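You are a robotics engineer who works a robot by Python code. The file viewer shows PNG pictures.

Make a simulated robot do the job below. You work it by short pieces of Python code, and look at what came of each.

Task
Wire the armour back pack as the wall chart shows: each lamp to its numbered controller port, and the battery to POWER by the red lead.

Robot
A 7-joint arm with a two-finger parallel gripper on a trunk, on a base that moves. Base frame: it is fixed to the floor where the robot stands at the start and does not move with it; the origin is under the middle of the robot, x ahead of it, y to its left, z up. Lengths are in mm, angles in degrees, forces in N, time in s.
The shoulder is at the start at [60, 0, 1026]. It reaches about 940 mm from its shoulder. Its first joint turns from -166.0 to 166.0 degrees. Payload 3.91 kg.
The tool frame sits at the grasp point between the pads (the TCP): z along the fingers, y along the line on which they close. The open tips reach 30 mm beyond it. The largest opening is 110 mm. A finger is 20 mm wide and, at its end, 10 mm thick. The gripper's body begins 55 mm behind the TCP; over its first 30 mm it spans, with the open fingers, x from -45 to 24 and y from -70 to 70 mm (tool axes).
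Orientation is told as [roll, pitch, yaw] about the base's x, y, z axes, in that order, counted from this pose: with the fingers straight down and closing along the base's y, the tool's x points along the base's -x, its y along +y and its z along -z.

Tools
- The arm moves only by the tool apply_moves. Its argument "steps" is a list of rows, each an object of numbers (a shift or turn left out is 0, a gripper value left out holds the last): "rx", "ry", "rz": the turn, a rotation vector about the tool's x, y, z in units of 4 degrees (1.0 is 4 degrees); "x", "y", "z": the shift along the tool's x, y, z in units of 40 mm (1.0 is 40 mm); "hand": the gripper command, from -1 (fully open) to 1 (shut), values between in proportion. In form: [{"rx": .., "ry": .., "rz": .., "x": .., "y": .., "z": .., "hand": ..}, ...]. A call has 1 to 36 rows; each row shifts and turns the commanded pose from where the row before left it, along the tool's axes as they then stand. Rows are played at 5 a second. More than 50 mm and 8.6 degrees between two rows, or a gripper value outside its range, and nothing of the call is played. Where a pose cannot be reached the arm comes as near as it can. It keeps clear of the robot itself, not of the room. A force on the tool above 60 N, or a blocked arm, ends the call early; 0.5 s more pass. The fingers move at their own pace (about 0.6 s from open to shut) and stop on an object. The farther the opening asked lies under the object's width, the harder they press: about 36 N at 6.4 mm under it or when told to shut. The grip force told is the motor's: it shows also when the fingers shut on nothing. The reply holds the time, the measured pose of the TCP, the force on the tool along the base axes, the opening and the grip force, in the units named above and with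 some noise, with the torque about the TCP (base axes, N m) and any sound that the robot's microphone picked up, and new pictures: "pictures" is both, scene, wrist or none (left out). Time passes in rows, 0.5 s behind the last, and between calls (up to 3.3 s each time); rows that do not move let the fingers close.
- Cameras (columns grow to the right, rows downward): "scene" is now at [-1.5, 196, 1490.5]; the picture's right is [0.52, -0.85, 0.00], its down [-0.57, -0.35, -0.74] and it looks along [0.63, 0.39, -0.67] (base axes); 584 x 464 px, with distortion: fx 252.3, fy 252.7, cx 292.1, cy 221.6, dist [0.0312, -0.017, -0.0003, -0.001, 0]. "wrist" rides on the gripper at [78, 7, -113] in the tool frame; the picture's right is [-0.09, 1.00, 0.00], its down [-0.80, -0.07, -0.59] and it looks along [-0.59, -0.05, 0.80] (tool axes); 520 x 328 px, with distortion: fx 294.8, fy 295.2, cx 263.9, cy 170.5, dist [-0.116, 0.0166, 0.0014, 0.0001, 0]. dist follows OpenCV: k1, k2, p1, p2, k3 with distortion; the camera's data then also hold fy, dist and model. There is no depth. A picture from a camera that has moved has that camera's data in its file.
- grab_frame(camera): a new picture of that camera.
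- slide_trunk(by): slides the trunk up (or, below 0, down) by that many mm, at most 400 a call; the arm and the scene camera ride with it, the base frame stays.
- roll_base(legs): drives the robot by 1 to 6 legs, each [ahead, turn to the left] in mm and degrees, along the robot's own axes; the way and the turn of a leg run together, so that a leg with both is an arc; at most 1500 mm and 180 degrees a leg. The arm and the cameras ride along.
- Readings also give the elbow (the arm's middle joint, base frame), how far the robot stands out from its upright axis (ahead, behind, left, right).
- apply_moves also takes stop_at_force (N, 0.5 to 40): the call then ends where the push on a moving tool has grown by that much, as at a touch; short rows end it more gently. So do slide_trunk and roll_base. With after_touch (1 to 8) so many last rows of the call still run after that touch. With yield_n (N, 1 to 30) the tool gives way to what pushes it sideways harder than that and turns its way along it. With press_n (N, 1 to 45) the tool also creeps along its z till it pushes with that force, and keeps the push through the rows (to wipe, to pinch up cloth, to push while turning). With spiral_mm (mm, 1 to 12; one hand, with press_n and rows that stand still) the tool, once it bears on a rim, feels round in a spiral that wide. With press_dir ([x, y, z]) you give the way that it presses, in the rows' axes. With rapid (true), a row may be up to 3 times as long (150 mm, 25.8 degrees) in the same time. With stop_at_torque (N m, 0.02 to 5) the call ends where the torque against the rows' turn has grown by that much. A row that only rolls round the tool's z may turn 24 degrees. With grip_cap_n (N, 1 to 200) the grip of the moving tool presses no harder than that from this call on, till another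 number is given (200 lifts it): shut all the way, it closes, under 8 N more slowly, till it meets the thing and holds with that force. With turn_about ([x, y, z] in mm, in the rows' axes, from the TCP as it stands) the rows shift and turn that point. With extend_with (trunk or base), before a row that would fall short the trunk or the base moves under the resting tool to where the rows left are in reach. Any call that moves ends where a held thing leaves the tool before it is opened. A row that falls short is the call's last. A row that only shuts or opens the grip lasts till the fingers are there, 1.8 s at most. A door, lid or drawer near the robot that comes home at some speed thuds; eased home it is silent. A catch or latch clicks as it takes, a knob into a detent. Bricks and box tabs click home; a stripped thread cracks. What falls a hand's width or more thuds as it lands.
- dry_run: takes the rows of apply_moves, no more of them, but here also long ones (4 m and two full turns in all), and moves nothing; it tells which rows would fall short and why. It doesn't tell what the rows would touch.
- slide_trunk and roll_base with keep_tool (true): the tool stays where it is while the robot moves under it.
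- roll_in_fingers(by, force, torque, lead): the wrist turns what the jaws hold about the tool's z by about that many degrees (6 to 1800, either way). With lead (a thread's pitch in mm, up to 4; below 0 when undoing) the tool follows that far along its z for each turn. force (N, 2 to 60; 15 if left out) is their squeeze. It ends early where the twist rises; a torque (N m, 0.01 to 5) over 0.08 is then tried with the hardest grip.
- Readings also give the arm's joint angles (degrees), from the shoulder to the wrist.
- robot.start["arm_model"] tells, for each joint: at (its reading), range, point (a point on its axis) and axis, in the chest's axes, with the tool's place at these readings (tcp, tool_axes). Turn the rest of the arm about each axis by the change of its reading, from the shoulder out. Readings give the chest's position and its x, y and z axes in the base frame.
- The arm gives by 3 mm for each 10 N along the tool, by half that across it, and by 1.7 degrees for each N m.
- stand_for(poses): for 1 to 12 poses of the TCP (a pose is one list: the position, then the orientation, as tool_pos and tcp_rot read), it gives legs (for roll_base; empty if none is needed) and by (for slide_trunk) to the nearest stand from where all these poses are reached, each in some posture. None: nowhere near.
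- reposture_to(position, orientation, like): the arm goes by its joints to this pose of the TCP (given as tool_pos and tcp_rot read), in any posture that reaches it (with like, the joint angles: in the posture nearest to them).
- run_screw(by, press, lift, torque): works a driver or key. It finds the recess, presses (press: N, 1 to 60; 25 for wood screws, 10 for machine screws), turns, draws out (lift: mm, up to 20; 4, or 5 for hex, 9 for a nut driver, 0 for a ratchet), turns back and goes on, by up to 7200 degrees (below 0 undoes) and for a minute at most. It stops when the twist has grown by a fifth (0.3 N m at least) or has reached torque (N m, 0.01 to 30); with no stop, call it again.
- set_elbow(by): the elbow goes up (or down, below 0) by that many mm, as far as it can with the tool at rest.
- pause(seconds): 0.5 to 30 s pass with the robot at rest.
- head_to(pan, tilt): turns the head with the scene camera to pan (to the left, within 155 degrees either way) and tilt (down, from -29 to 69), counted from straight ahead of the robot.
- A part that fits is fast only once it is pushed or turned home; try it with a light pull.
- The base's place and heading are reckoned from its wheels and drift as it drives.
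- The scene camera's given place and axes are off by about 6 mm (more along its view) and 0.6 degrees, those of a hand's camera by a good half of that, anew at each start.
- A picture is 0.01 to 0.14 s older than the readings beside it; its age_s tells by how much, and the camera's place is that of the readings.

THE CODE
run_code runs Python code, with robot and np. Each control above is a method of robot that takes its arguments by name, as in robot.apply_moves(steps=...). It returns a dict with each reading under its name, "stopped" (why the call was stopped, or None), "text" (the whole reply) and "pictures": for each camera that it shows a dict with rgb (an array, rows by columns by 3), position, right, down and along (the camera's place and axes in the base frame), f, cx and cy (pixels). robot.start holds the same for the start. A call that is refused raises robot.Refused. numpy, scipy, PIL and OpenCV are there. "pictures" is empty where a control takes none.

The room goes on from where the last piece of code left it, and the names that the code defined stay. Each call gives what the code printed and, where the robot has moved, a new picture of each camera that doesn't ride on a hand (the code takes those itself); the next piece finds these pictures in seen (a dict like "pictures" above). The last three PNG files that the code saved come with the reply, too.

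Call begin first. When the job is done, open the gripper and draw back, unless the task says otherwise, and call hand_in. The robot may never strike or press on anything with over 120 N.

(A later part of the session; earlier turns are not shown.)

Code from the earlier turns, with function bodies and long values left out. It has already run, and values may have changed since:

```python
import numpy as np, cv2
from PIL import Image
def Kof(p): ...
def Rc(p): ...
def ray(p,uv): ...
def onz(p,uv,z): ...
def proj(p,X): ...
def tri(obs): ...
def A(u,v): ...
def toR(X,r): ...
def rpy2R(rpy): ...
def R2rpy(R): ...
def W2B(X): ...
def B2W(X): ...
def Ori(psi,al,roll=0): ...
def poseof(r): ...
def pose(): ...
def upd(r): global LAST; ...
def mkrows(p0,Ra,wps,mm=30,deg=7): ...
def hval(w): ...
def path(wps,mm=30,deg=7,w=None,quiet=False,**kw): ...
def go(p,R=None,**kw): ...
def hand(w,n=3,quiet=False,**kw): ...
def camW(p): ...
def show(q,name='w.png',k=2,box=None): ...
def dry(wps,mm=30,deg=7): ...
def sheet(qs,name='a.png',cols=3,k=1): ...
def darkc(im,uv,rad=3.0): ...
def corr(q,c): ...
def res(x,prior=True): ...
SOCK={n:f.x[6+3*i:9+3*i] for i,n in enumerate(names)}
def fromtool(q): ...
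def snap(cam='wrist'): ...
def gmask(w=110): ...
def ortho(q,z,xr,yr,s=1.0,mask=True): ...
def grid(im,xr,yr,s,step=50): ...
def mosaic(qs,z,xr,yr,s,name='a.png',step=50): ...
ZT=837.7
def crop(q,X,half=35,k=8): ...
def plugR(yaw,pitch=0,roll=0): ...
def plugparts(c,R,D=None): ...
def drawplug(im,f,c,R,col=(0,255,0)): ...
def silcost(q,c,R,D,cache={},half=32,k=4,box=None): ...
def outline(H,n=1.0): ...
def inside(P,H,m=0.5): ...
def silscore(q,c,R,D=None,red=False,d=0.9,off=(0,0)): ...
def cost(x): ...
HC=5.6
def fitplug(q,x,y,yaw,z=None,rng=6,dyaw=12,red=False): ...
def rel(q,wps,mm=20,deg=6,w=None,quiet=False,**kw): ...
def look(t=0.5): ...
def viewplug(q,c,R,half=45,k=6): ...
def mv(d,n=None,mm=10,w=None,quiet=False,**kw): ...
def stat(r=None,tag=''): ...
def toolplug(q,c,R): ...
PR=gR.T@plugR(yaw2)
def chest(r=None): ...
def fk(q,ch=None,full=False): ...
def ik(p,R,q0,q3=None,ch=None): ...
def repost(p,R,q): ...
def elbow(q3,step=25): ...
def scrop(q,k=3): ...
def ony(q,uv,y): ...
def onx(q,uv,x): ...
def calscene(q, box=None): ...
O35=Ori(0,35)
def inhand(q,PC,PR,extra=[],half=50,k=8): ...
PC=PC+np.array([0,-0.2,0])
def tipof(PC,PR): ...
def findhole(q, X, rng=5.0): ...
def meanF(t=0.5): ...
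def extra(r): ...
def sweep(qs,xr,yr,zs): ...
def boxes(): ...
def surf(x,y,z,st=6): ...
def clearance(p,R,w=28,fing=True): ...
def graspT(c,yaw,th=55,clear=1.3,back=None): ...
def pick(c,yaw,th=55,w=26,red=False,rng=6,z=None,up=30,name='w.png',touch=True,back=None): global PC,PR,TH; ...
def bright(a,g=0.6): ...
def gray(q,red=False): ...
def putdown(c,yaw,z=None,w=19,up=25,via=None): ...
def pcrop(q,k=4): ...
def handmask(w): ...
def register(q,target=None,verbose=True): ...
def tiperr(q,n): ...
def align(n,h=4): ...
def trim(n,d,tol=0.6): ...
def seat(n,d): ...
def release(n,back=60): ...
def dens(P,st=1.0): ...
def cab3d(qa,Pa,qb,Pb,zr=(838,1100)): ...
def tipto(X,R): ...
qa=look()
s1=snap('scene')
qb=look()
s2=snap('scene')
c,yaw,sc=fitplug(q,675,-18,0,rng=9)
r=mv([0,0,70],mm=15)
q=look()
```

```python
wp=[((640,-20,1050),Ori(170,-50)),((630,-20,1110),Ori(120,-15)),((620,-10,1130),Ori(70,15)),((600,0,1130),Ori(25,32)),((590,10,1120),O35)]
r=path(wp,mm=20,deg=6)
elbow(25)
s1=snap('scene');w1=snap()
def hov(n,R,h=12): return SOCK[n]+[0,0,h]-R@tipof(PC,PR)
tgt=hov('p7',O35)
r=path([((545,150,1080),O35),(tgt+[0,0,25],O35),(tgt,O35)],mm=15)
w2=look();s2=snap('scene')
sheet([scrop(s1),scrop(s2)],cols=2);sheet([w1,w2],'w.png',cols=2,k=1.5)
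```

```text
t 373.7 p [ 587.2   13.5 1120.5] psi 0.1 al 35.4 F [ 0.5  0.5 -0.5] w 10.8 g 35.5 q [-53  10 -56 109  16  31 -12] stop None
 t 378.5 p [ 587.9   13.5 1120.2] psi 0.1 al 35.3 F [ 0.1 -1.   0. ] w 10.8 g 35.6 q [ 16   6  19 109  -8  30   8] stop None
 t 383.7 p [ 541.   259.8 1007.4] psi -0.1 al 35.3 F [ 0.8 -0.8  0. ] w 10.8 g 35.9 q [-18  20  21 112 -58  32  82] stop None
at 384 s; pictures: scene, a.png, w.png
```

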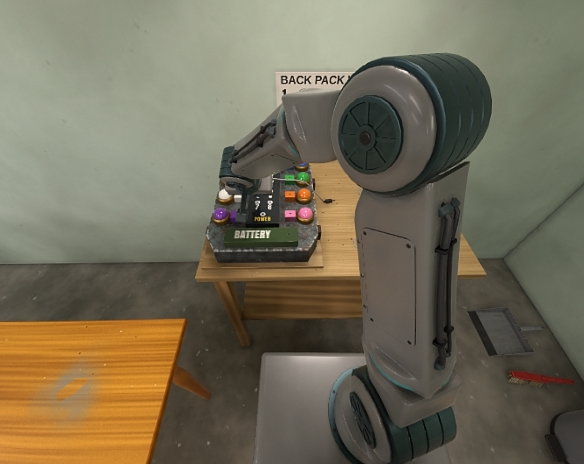

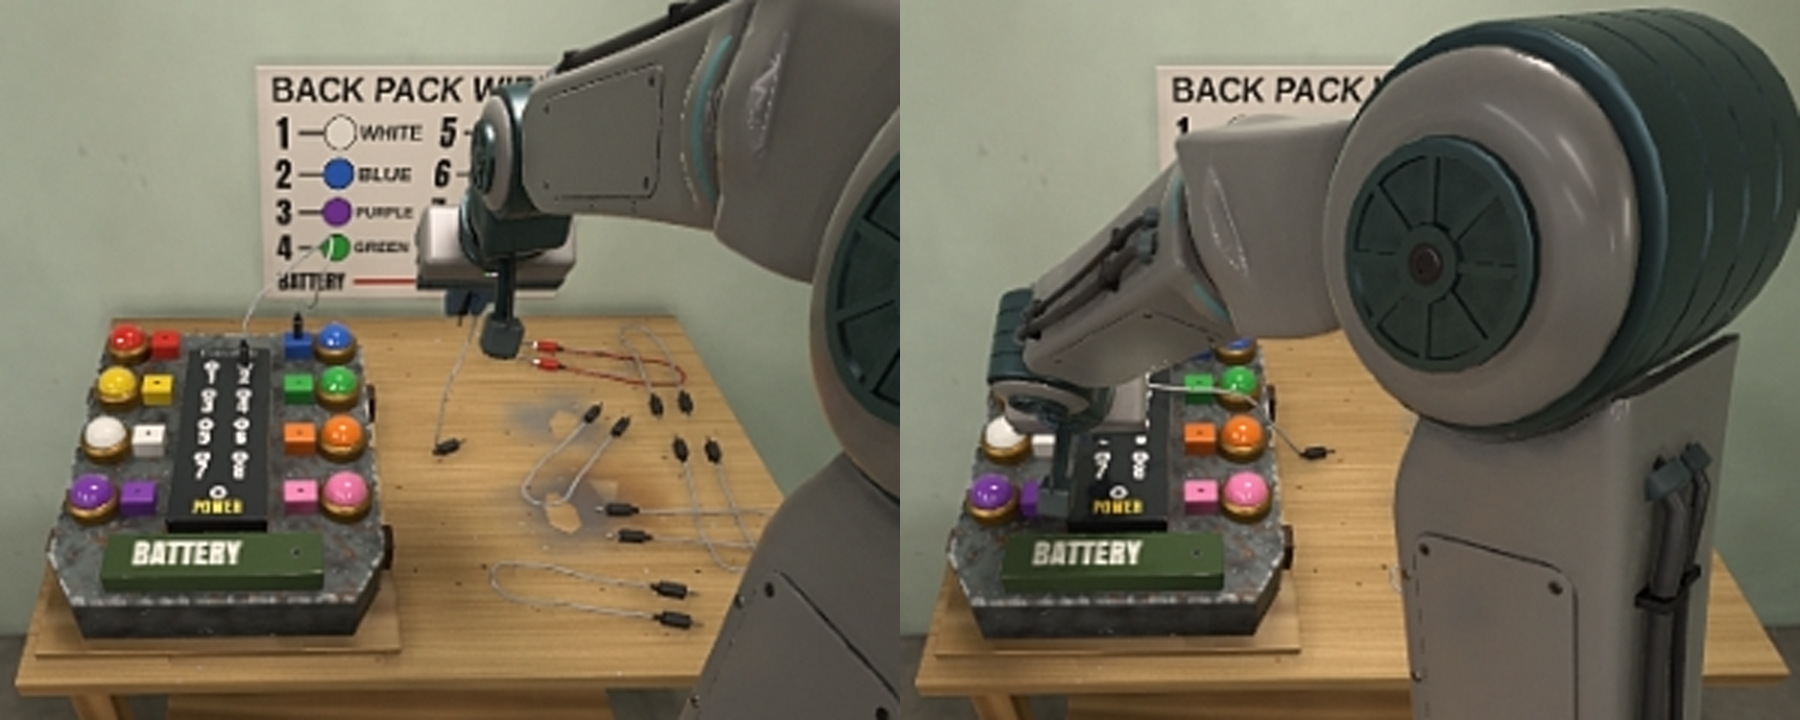

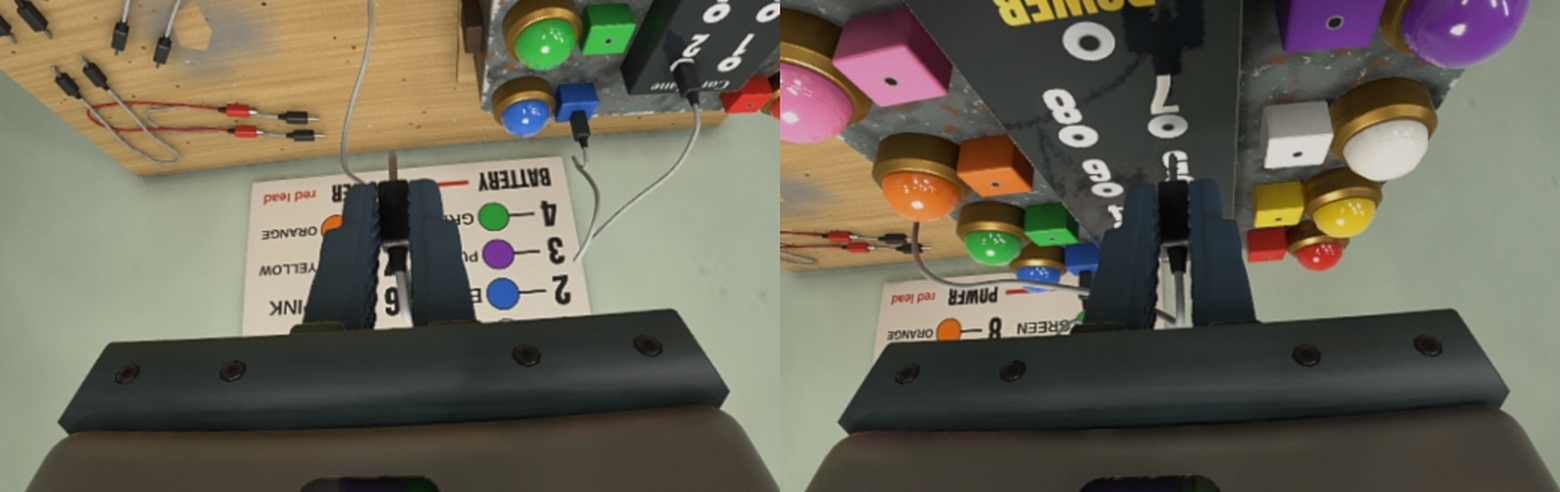

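```python
def plugin(n):
    d=align(n);d=trim(n,d)
    return seat(n,d)
ok=plugin('p7');print(ok)
if ok:
    release('p7')
    r=path([((560,150,1120),Ori(0,10)),((640,0,1050),Ori(60,0))],w=30);qa=look();show(qa,'a.png',2)
```

```text
reg [-0.75  0.48 -1.11  0.02 -0.01 -0.02] {'P': 3.9, 'green': 0.2, 'orange': 0.3, 'p6': 0.2, 'p7': 0.2, 'p8': 0.3, 'pink': 0.3, 'purple': 0.1, 'white': 0.1, 'yellow': 0.1}
err [  0.66  -1.43 -12.73]
reg [-1.82 -0.64 -0.54 -0.02  0.06 -0.02] {'P': 4.1, 'green': 0.2, 'orange': 0.3, 'p7': 0.3, 'p8': 0.3, 'pink': 0.3, 'purple': 0.1, 'white': 0.2, 'yellow': 0.1}
err [-0.12 -0.3  -3.49]
first False [0.43 0.53 0.2 ] depth 3.3
7 ['heard: snap'] [ 0.61 -0.28  8.53]
[(5.6, 1.9), (5.3, 3.3), (8.9, 3.1), (10.7, 5.7), (11.7, 7.5), (11.4, 9.7), (12.5, 11.3), (15.0, 8.5), (16.3, 9.0), (16.4, 12.3), (16.5, 16.3)] [ 1.56  0.14 16.28]
pull [ 0.19 -0.26 -2.64] depth 16.1
True
 t 410.3 p [ 639.9    1.7 1050.3] psi 60.6 al 0.1 F [-0.2 -0.4  0.4] w 30.1 g 0.0 q [ 20  36  34  76 -20  74 -47] stop None
at 411 s; pictures: scene, w.png, a.png
```

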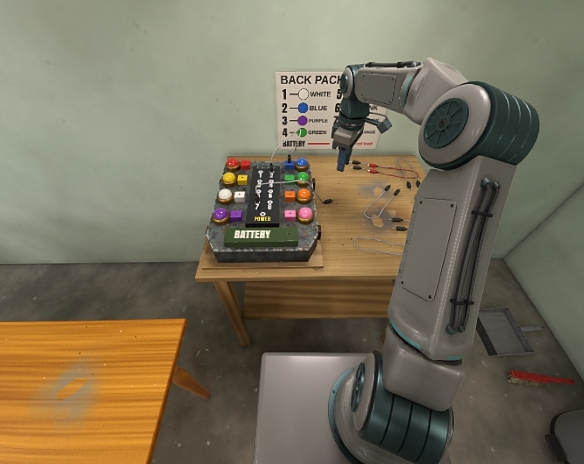

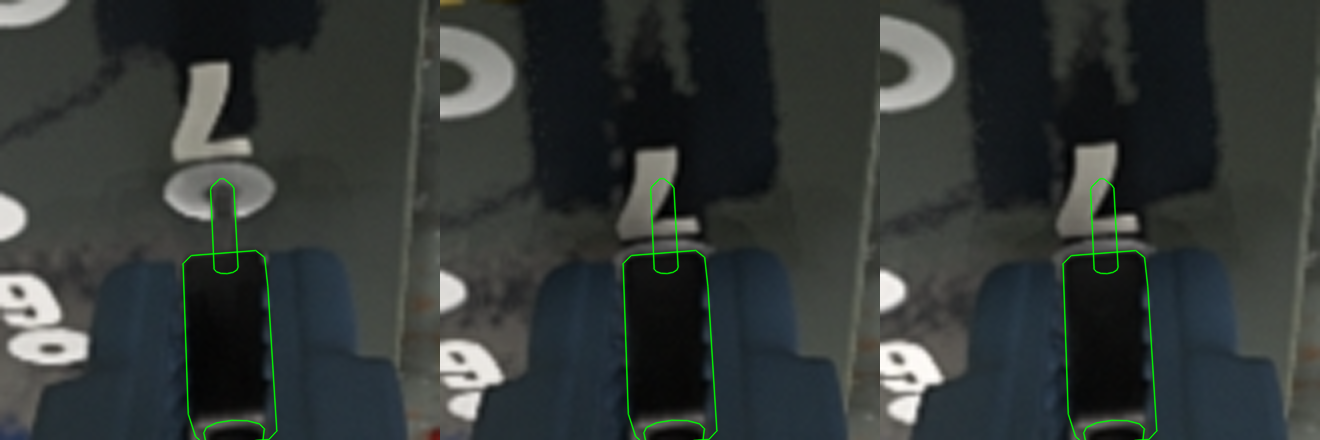

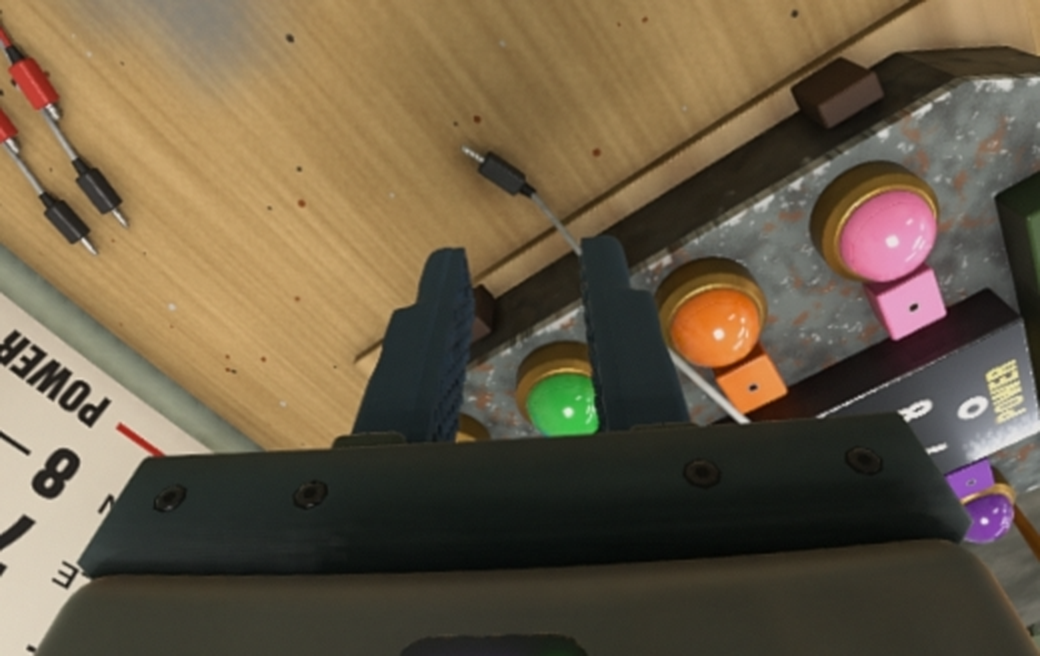

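```python
def guess(q,tip,rear,k=2,z=None,red=False,fit=True):
    z=ZT+HC if z is None else z
    a=onz(q,(np.array(tip)+.5)/k-.5,z);b=onz(q,(np.array(rear)+.5)/k-.5,z);d=a-b;L=np.linalg.norm(d);yaw=np.degrees(np.arctan2(d[1],d[0]));c=b+d*21.2/48.6
    print('len',round(L,1),c,round(yaw,1))
    if fit: c,yaw,sc=fitplug(q,c[0],c[1],yaw,z=z,rng=3,dyaw=6,red=red);print(c,round(yaw,1),round(sc))
    return c,yaw
c,yaw=guess(qa,(463,148),(533,193))
for th in(0,10,20): print(th,clearance(*graspT(c,yaw,th),w=24))
gp,gR=graspT(c,yaw,3);go(gp+[0,0,120],gR,quiet=True)
qd=pick(c,yaw,th=3,w=24)
```

```text
len 46.8 [674.29  25.87 843.3 ] -69.1
[674.79  25.12 843.3 ] -69.9 51
0 {'body': 18.9, 'side': 12.2, 'flange': 31.4, 'wrist': 70.5, 'cam': 117.3, 'fing': 26.6}
10 {'body': 8.7, 'side': -1.6, 'flange': 11.3, 'wrist': 59.5, 'cam': 108.2, 'fing': 22.1}
20 {'body': -3.8, 'side': -14.1, 'flange': -2.8, 'wrist': 43.7, 'cam': 93.5, 'fing': 17.4}
clear {'body': 15.5, 'side': 8.0, 'flange': 25.4, 'wrist': 67.4, 'cam': 114.5, 'fing': 25.8}
fit [673.16  24.62 843.3 ] -70.4 29
fit [673.76  23.54 843.3 ] -70.6 24
touch True [-2.3   0.99  0.68]
 t 420.5 p [673.4  24.6 870.6] psi 109.9 al -3.1 F [ 0.2  0.4 -0.5] w 10.5 g 35.9 q [ 19  54  38  79 -39  60 -82] stop None
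    ['mean force: [0.08, -0.15, 0.27]']
at 422 s; pictures: scene, w.png
```

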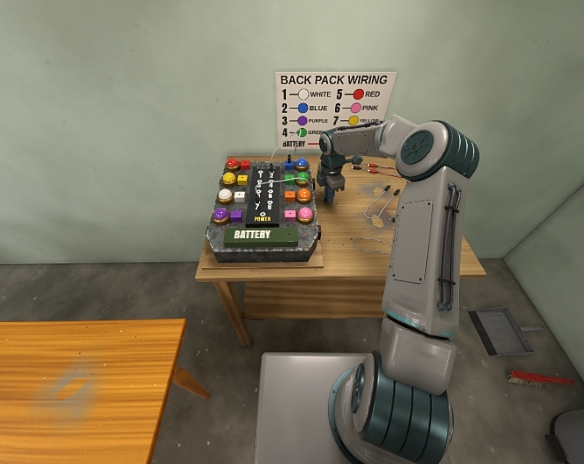

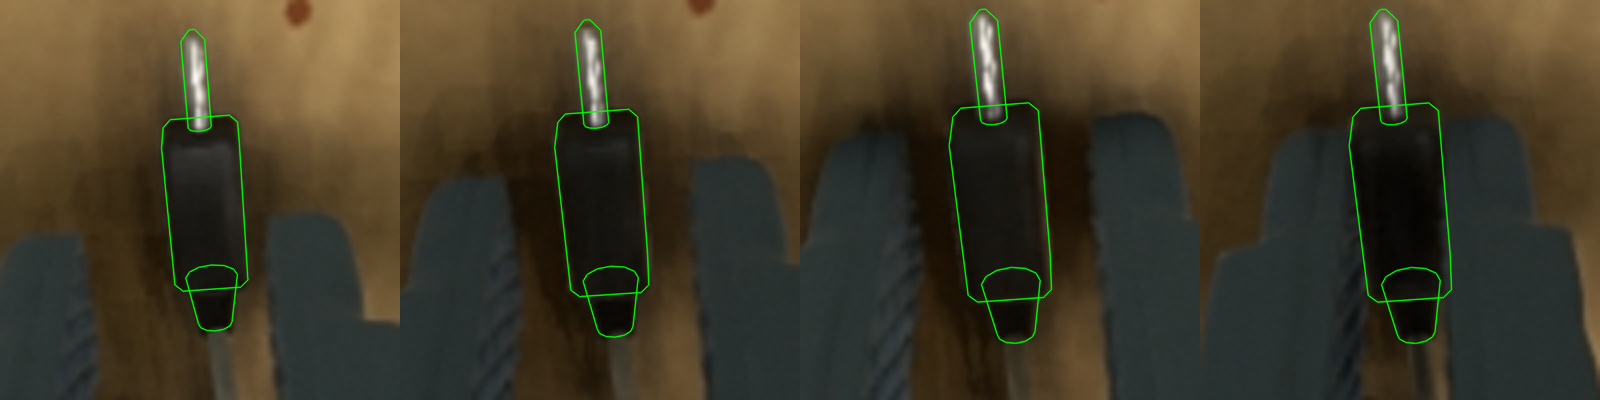

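```python
ZB=941.3+HC
R_=pose()[1]
r=mv([0,10,90],mm=12,stop_at_force=4,quiet=True)
r=path([((620,60,1030),R_),((520,130,1040),Ori(95,-3))],mm=15,stop_at_force=4)
putdown((444,205),-90,z=ZB,w=20,up=0)
qa=look();s1=snap('scene');show(qa,'w.png',2);Image.fromarray(scrop(s1,3)).save('a.png')
```

```text
t 434.8 p [ 521.7  129.9 1040.7] psi 95.0 al -3.0 F [-0.2  0.1 -0.4] w 10.5 g 35.7 q [ 18  24  46 100 -22  66 -60] stop None
 t 440.0 p [443.9 205.6 972.2] psi 89.9 al -3.0 F [-0.1 -0.8  0.6] w 10.5 g 36.4 q [  7  23  45 113 -23  54 -40] stop stopped in row 10: the force on the tool changed by as much as was asked; the commanded pose now lies on the row's line, as far along as the tool got
down True [-0.39  0.22 -0.92]
at 442 s; pictures: scene, w.png, a.png
```

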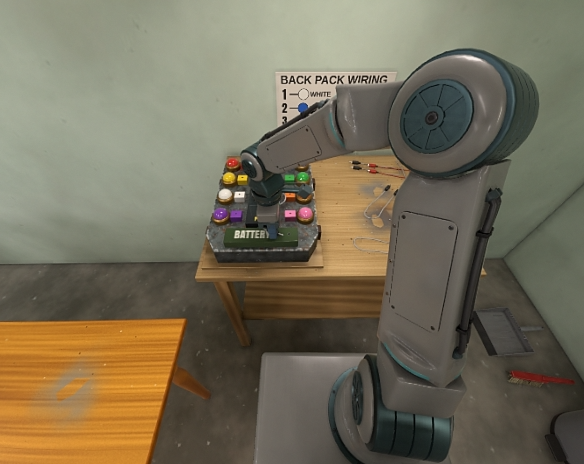

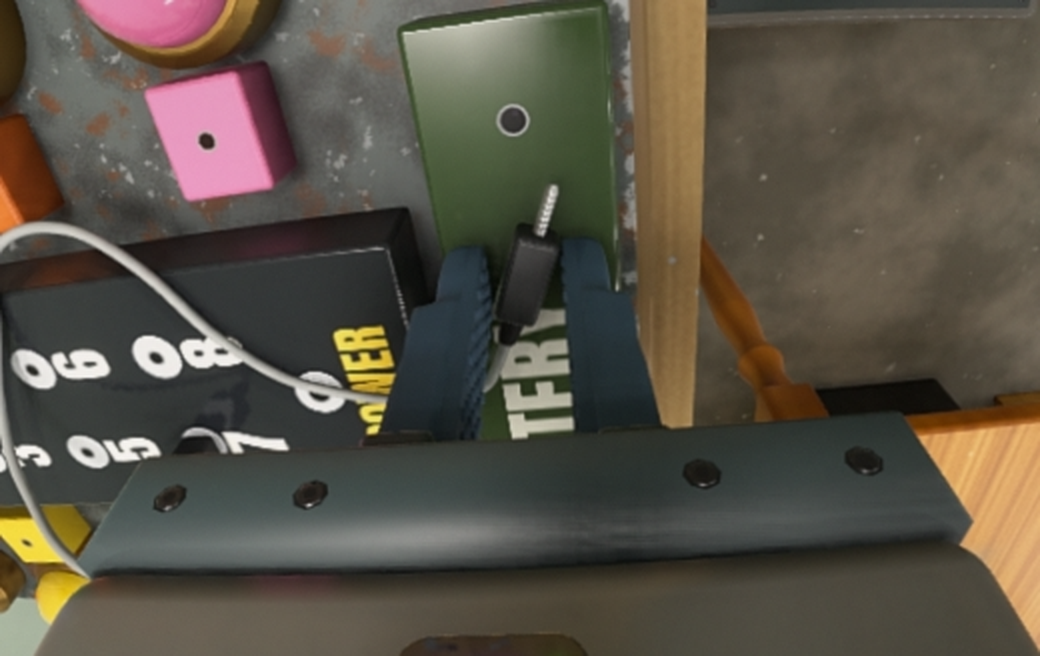

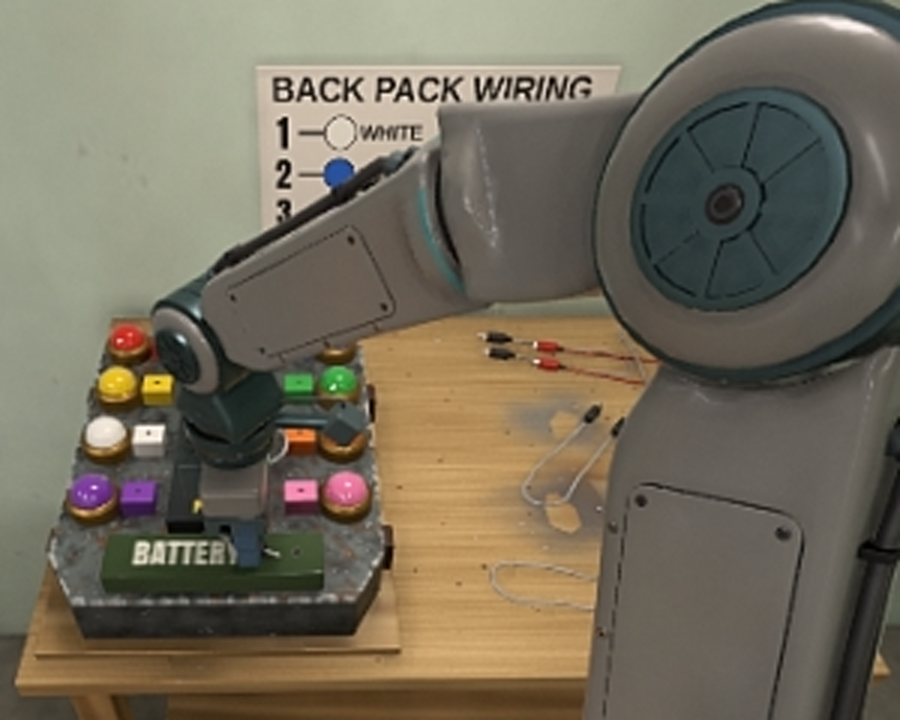

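```python
def retilt(c,yaw,th0=3,th=55,w=15,red=False,name='w.png'):
    global PC,PR,TH
    c=np.array(c,float);gp,gR=graspT(c,yaw,th);cl=clearance(gp,gR,w);print(cl)
    assert min(v for k,v in cl.items() if k!='fing')>3
    q=snap();r=rel(q,[graspT(c,yaw,th0,clear=3.5)],mm=4,deg=6,quiet=True)
    hand(w,quiet=True);q0=look()
    wps=[graspT(c,yaw,t,clear=3.5) for t in np.linspace(th0,th,11)[1:]]
    r=rel(q0,wps,mm=10,deg=6,stop_at_force=6,quiet=True);assert not r['stopped']
    qb=look();c2,yaw2,sc=fitplug(qb,c[0],c[1],yaw,z=c[2],rng=4.5,dyaw=12,red=red);print('fit',c2,round(yaw2,1),round(sc))
    sheet([viewplug(q0,c,plugR(yaw),50,5),viewplug(qb,c2,plugR(yaw2),50,5)],name,cols=2)
    return qb,c2,yaw2
def finishgrip(qb,c,yaw,th=55,name='w.png'):
    global PC,PR,TH
    gp,gR=graspT(c,yaw,th);d=gp-qb['T'][0];print('d',d)
    mv([d[0],d[1],0],quiet=True)
    r=upd(robot.apply_moves(steps=[dict(zip('xyz',map(float,pose()[1].T@np.array([0,0,-1.])/40)))]*8,stop_at_force=3))
    print('touch',bool(r['stopped']),pose()[0]-gp);mv([0,0,1.0],quiet=True)
    qc=snap();hand(0,n=4)
    PC=gR.T@(c-gp);PC[1]=0.3;PR=gR.T@plugR(yaw);TH=th
    qe=snap();mv([0,0,15],mm=6,quiet=True);qd=look()
    sheet([viewplug(q,*toolplug(q,PC,PR),50,5) for q in(qc,qe,qd)],name,cols=3)
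    return qd
c,yaw=guess(qa,(554,186),(506,340),z=ZB)
qb,c2,yaw2=retilt(c,yaw)
```

```text
len 47.6 [444.86 204.41 946.9 ] -110.9
[443.84 203.64 946.9 ] -112.1 24
{'body': 17.1, 'side': 18.3, 'flange': 48.3, 'wrist': 58.5, 'cam': 121.8, 'fing': 1.8}
fit [440.1  198.16 946.9 ] -119.0 14
at 448 s; pictures: scene, w.png
```

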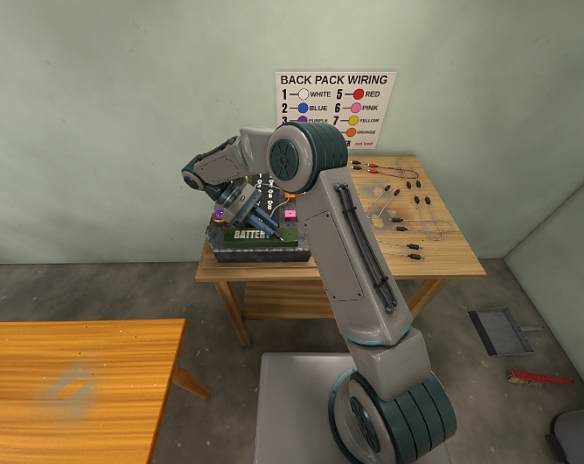

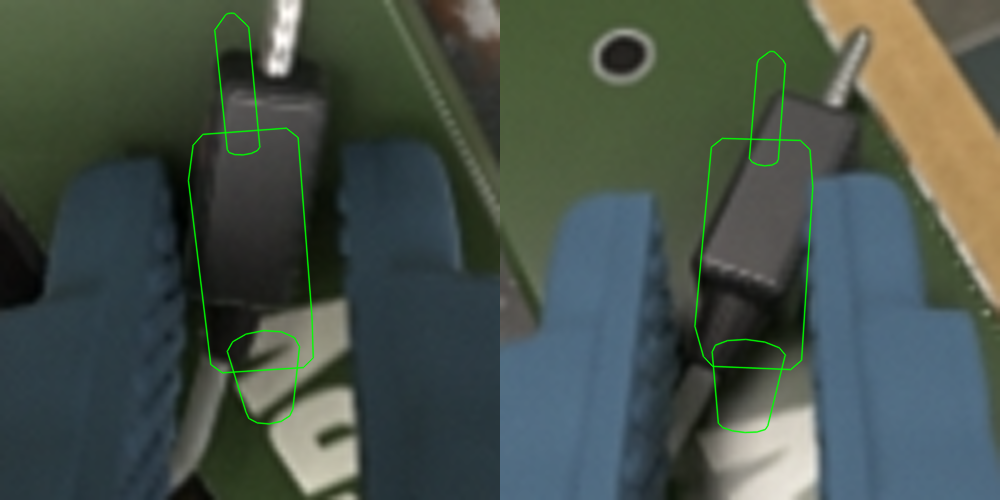

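```python
def cropuv(q,X,half,k,uv):
    c_=proj(q,X)[0];x0,y0=int(c_[0])-half,int(c_[1])-half
    return (np.array(uv)+.5)/k-.5+[x0,y0]
t_=cropuv(qb,c2,50,5,(866-500,31));r_=cropuv(qb,c2,50,5,(712-500,368))
c3,yaw3=guess(qb,t_,r_,k=1,z=ZB)
for y_ in(-125,-135): print(clearance(*graspT(c3,y_,55),w=18))
Image.fromarray(viewplug(qb,c3,plugR(yaw3),60,5)).save('w.png')
```

```text
len 48.1 [435.15 194.91 946.9 ] -137.8
[435.2  193.96 946.9 ] -137.5 17
{'body': 22.0, 'side': 14.2, 'flange': 21.7, 'wrist': 54.9, 'cam': 119.7, 'fing': 1.8}
{'body': 27.2, 'side': 6.3, 'flange': 13.3, 'wrist': 45.7, 'cam': 116.1, 'fing': 1.8}
at 448 s; pictures: w.png
```

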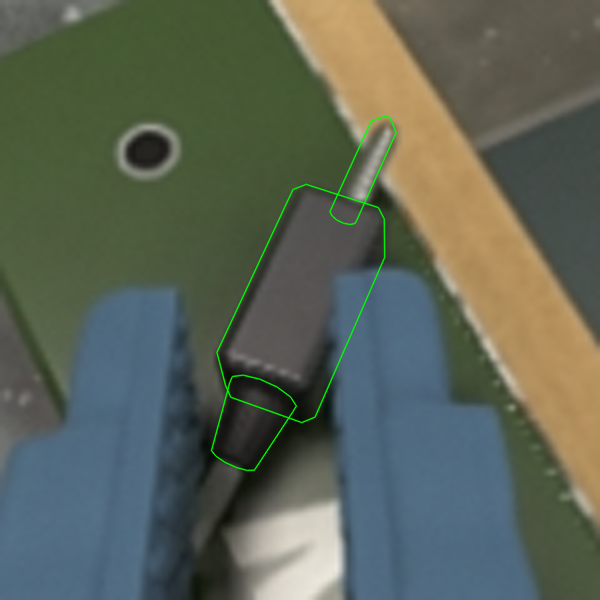

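```python
r=rel(qb,[graspT(c3,-130,55,clear=3.0)],mm=4,deg=5,w=19,stop_at_force=6)
qb=look();c4,yaw4,sc=fitplug(qb,c3[0],c3[1],yaw3,z=ZB,rng=4.5,dyaw=12);print(c4,yaw4,sc)
Image.fromarray(viewplug(qb,c4,plugR(yaw4),60,5)).save('w.png')
```

```text
t 449.7 p [448.8 209.5 969.3] psi 49.8 al -54.8 F [ 0.  -0.2  0.2] w 19.2 g 0.2 q [-20  48  24  81 -22 110  -1] stop None
[434.1  190.98 946.9 ] -149.16612117321446 17.458048120951126
at 450 s; pictures: scene, w.png
```

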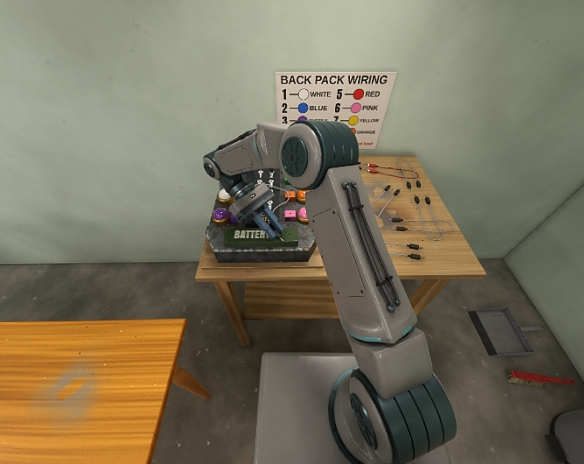

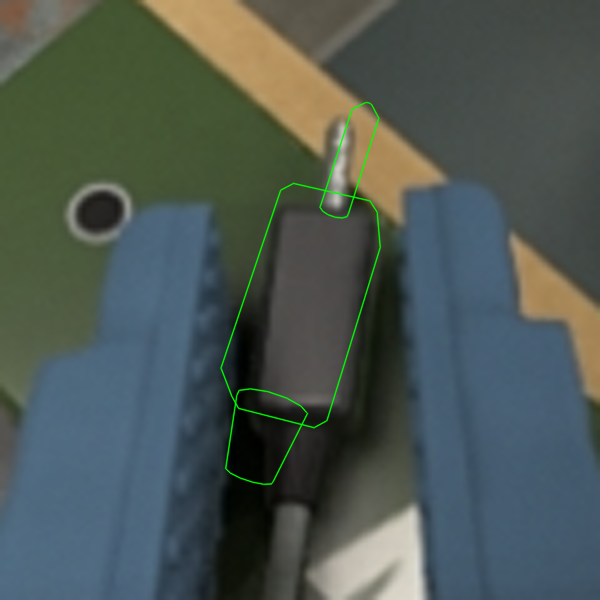

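```python
t_=cropuv(qb,c4,60,5,(341,120));r_=cropuv(qb,c4,60,5,(289,505))
c5,yaw5=guess(qb,t_,r_,k=1,z=ZB,fit=False)
qd=finishgrip(qb,c5,-130)
```

```text
len 48.6 [435.27 193.9  946.9 ] -139.8
d [ 1.5   0.51 -2.57]
touch True [ 0.49  0.35 -1.85]
 t 454.1 p [450.3 210.4 968. ] psi 49.9 al -54.8 F [-0.5  0.1  1. ] w 10.7 g 35.7 q [-20  48  24  80 -23 110  -1] stop None
    ['mean force: [0.1, -0.06, 0.41]']
at 456 s; pictures: scene, w.png
```

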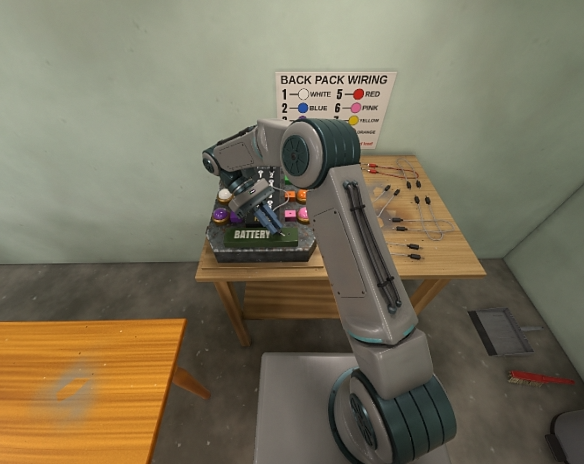

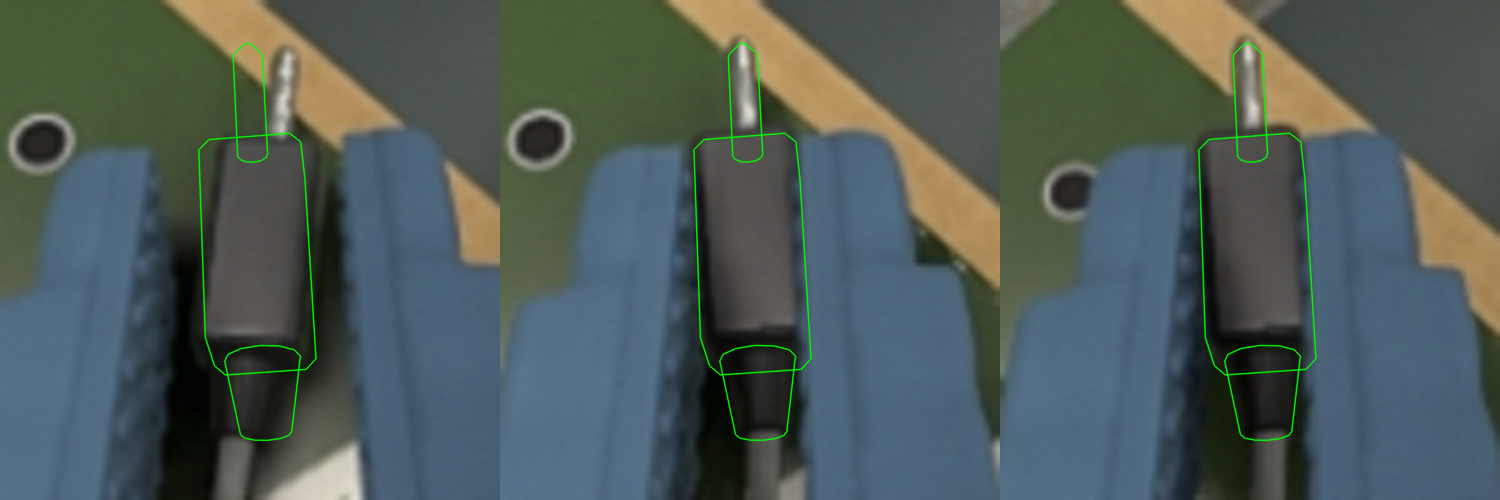

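```python
PC=PC+PR[:,0]*0.6
Ri=Ori(45,35);tgt=hov('yellow',Ri);print(clearance(hov('yellow',Ri,-15),Ri,18))
wp=[((450,230,1050),Ori(60,-40)),((450,380,1070),Ori(80,-5)),((500,510,1050),Ori(90,30)),((620,500,1030),Ori(75,35)),((680,400,1030),Ori(55,35)),(tgt+[0,0,20],Ri),(tgt,Ri)]
print(dry(wp))
r=path(wp[:3],mm=15,stop_at_force=4);s1=snap('scene');w1=snap()
if not r['stopped']: r=path(wp[3:],mm=15,stop_at_force=4)
w2=look();s2=snap('scene')
def lcrop(q,k=4): return cv2.resize(q['rgb'][100:270,150:340],None,fx=k,fy=k,interpolation=cv2.INTER_CUBIC)
sheet([lcrop(s1),lcrop(s2)],cols=2);sheet([w1,w2],'w.png',cols=2,k=1.5)
```

```text
{'body': 28.8, 'side': 61.6, 'flange': 52.2, 'wrist': 86.7, 'cam': 30.8, 'fing': 3.9}
every row is in reach
 t 470.5 p [ 501.5  509.9 1051. ] psi 89.4 al 29.9 F [ 0.4 -1.1 -1.2] w 10.7 g 36.1 q [-16  45  49  72 -17  51 -33] stop None
 t 484.9 p [677.2 310.5 997.3] psi 45.6 al 35.5 F [ 0.1 -0.4 -0.2] w 10.7 g 36.1 q [ -2  41  34  83 -16  28 -12] stop None
at 486 s; pictures: scene, a.png, w.png
```

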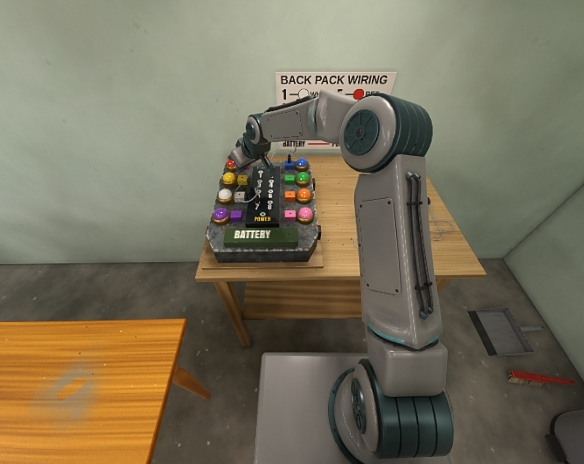

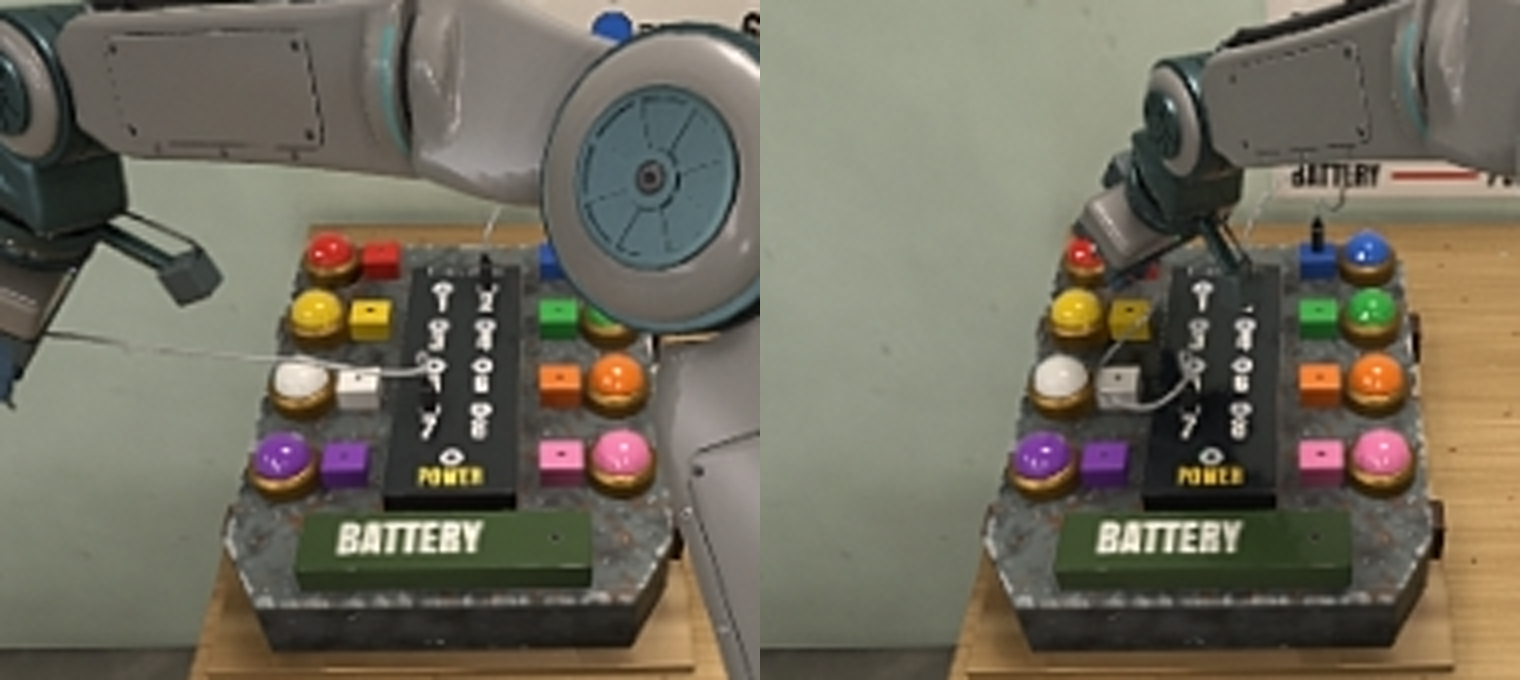

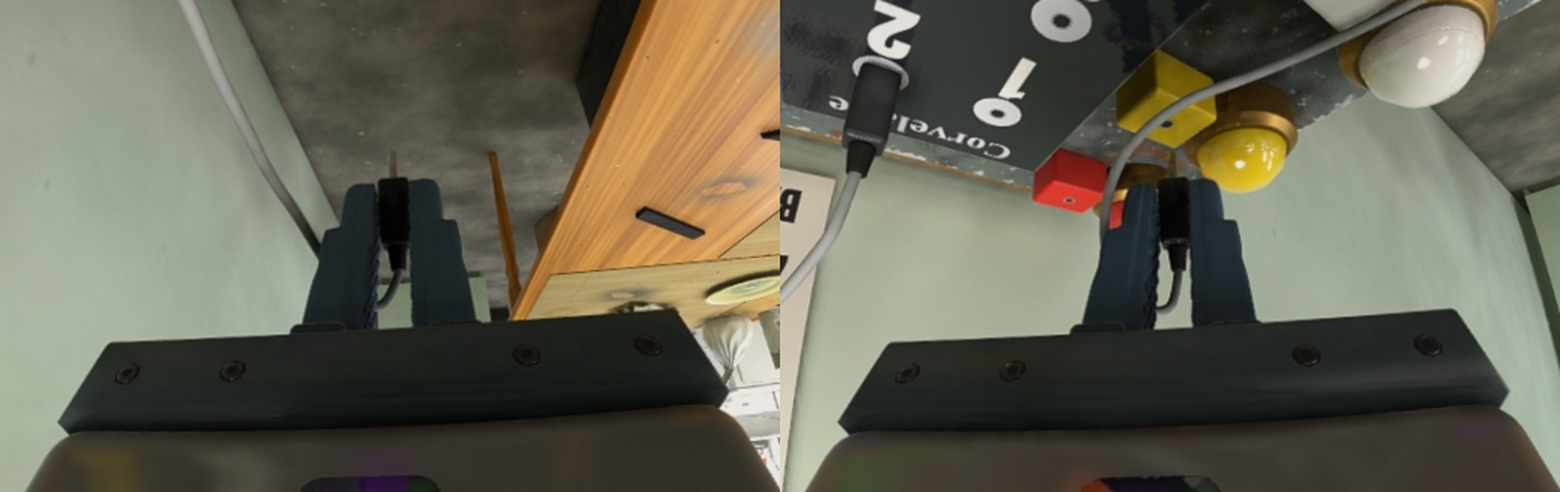

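```python
ok=plugin('yellow');print(ok)
if ok:
    release('yellow');qa=look();show(qa,'a.png',1.5);stat()
```

```text
reg [ 0.55 -0.5  -1.38 -0.01 -0.11 -0.07] {'p1': 0.2, 'p3': 0.4, 'red': 0.3, 'yellow': 0.2}
err [ -2.01  -3.15 -10.54]
reg [-0.66  0.51 -0.82 -0.06  0.11  0.04] {'p1': 0.1, 'p3': 0.1, 'red': 0.1, 'white': 0.1, 'yellow': 0.1}
err [ 1.36  0.26 -4.33]
trim [ 0.2   0.1  -3.99]
 t 495.7 p [677.3 308.8 984.5] psi 45.6 al 35.6 F [0.7 0.5 1.1] w 10.7 g 36.4 q [ -2  42  33  84 -17  26 -12] stop stopped in row 7: the force on the tool changed by as much as was asked; the commanded pose now lies on the row's line, as far along as the tool got
first True [0.75 0.59 0.18] depth 1.8
8 ['heard: snap'] [-0.1  -0.45  8.8 ]
[(2.9, 1.7), (4.1, 2.8), (5.5, 4.5), (8.7, 3.4), (8.7, 5.6), (9.2, 7.1), (10.2, 9.3), (10.0, 11.2), (12.4, 8.8), (14.5, 9.0), (14.6, 12.1), (14.9, 14.9), (14.9, 16.5)] [-0.86 -0.55 16.49]
pull [ 1.58  0.32 -4.59] depth 14.2
True
 t 518.3 p [ 654.7  284.6 1072.8] psi 45.6 al 35.2 F [-0.2 -0.2  0.8] w 17.8 g 0.0 q [  4  33  38  85 -12  35 -14] stop None
    ['mean force: [-0.27, 0.02, 0.02]']
at 518 s; pictures: scene, w.png, a.png
```

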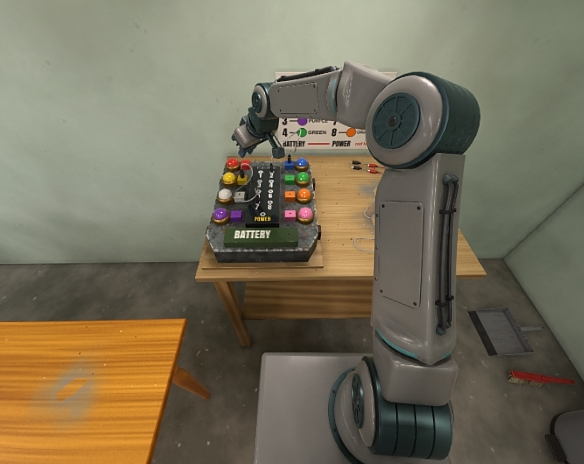

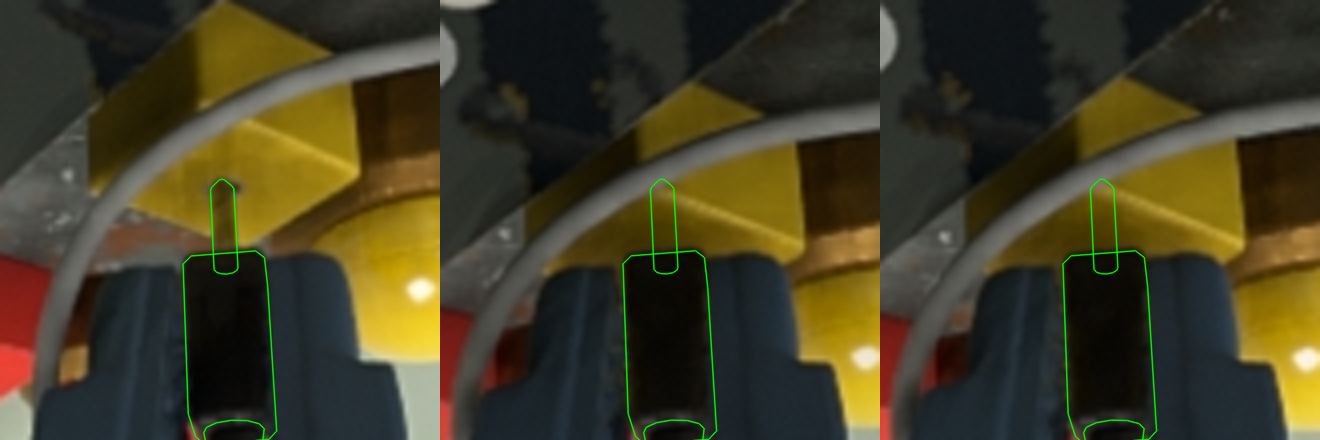

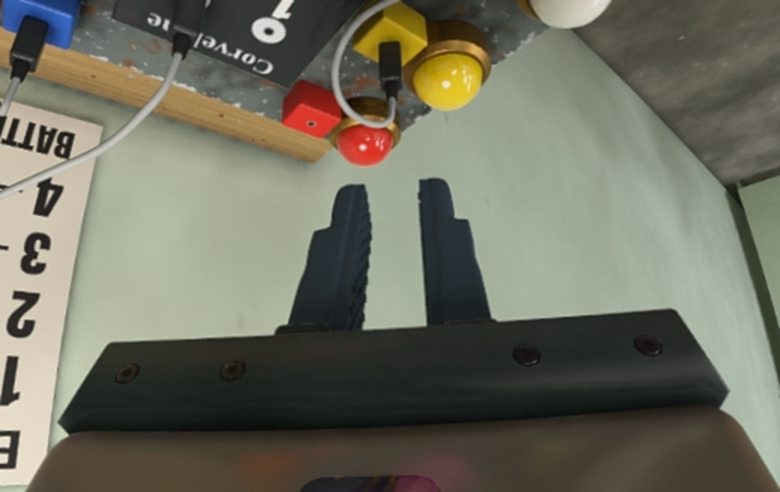

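```python
def overview(ps=(((600,260,1140),0,-15),((610,250,1130),90,-15)),w=100,k=1.6):
    qs=[]
    for p_,ps_,al in ps:
        go(p_,Ori(ps_,al),w=w,quiet=True);qs.append(look())
    sheet(qs,'w.png',cols=2,k=k);return qs
qa,qb=overview()
```

```text
at 525 s; pictures: scene, w.png
```

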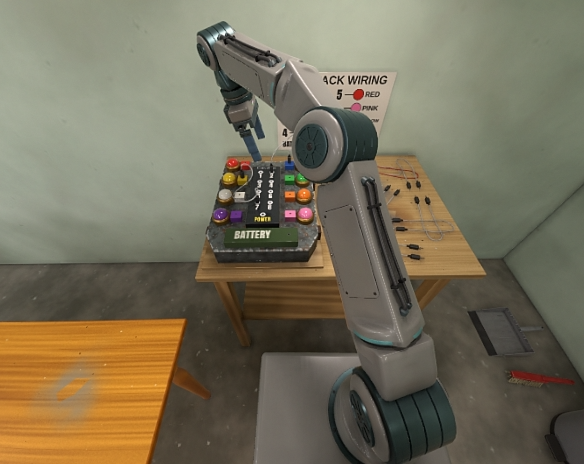

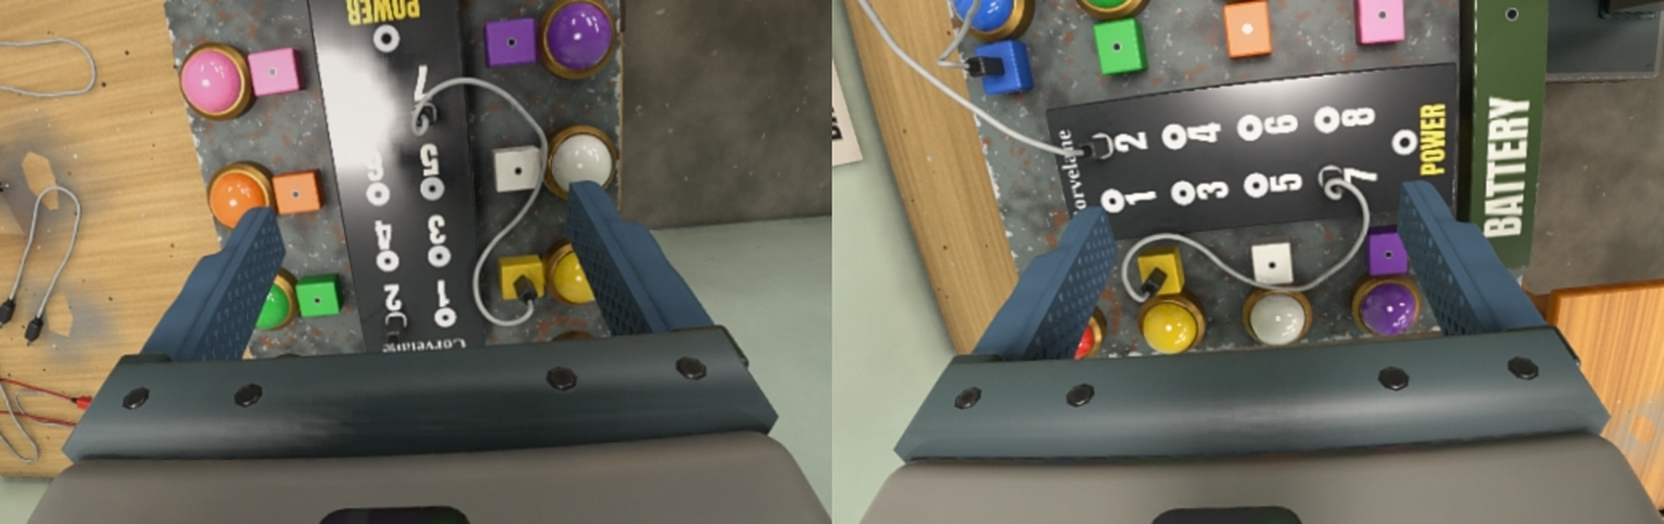

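```python
r=path([((600,0,1140),Ori(120,-25)),((690,-160,1000),Ori(138,-50))],mm=25,w=40)
q=look();c,yaw,sc=fitplug(q,753,-208,-42,rng=9);print(c,yaw,sc)
qd=pick(c,yaw,th=55,w=24)
wp=[((700,-170,980),Ori(135,-50)),((620,-110,1070),Ori(100,-10)),((560,-40,1120),Ori(50,25)),((520,0,1120),O35)]
r=path(wp,mm=20,deg=6)
s1=snap('scene');w1=snap();Image.fromarray(scrop(s1,3)).save('a.png')
```

```text
t 529.4 p [ 688.7 -161.8  998.6] psi 137.7 al -50.0 F [-0.4  0.6 -0.6] w 39.8 g 0.1 q [ 17  32  14 100 -87  33 -74] stop None
[ 751.75 -211.01  843.3 ] -40.73669651149549 46.69606084122715
clear {'body': 39.2, 'side': 22.0, 'flange': 51.9, 'wrist': 71.2, 'cam': 135.6, 'fing': 99.0}
fit [ 751.73 -210.81  843.3 ] -40.7 43
fit [ 751.18 -211.53  843.3 ] -40.5 43
touch True [-0.41 -1.7  -0.65]
 t 538.2 p [ 733.6 -197.7  867.4] psi 139.4 al -55.1 F [0.6 0.2 0.5] w 10.8 g 36.2 q [  16   50   11   94 -118   34  -45] stop None
    ['mean force: [-0.02, -0.13, -0.21]']
 t 547.0 p [ 520.7    0.3 1122.8] psi -0.1 al 34.9 F [ 1.1 -0.4 -0.6] w 10.7 g 36.3 q [ 36  -5  35 120   7  30  -6] stop None
at 547 s; pictures: scene, w.png, a.png
```

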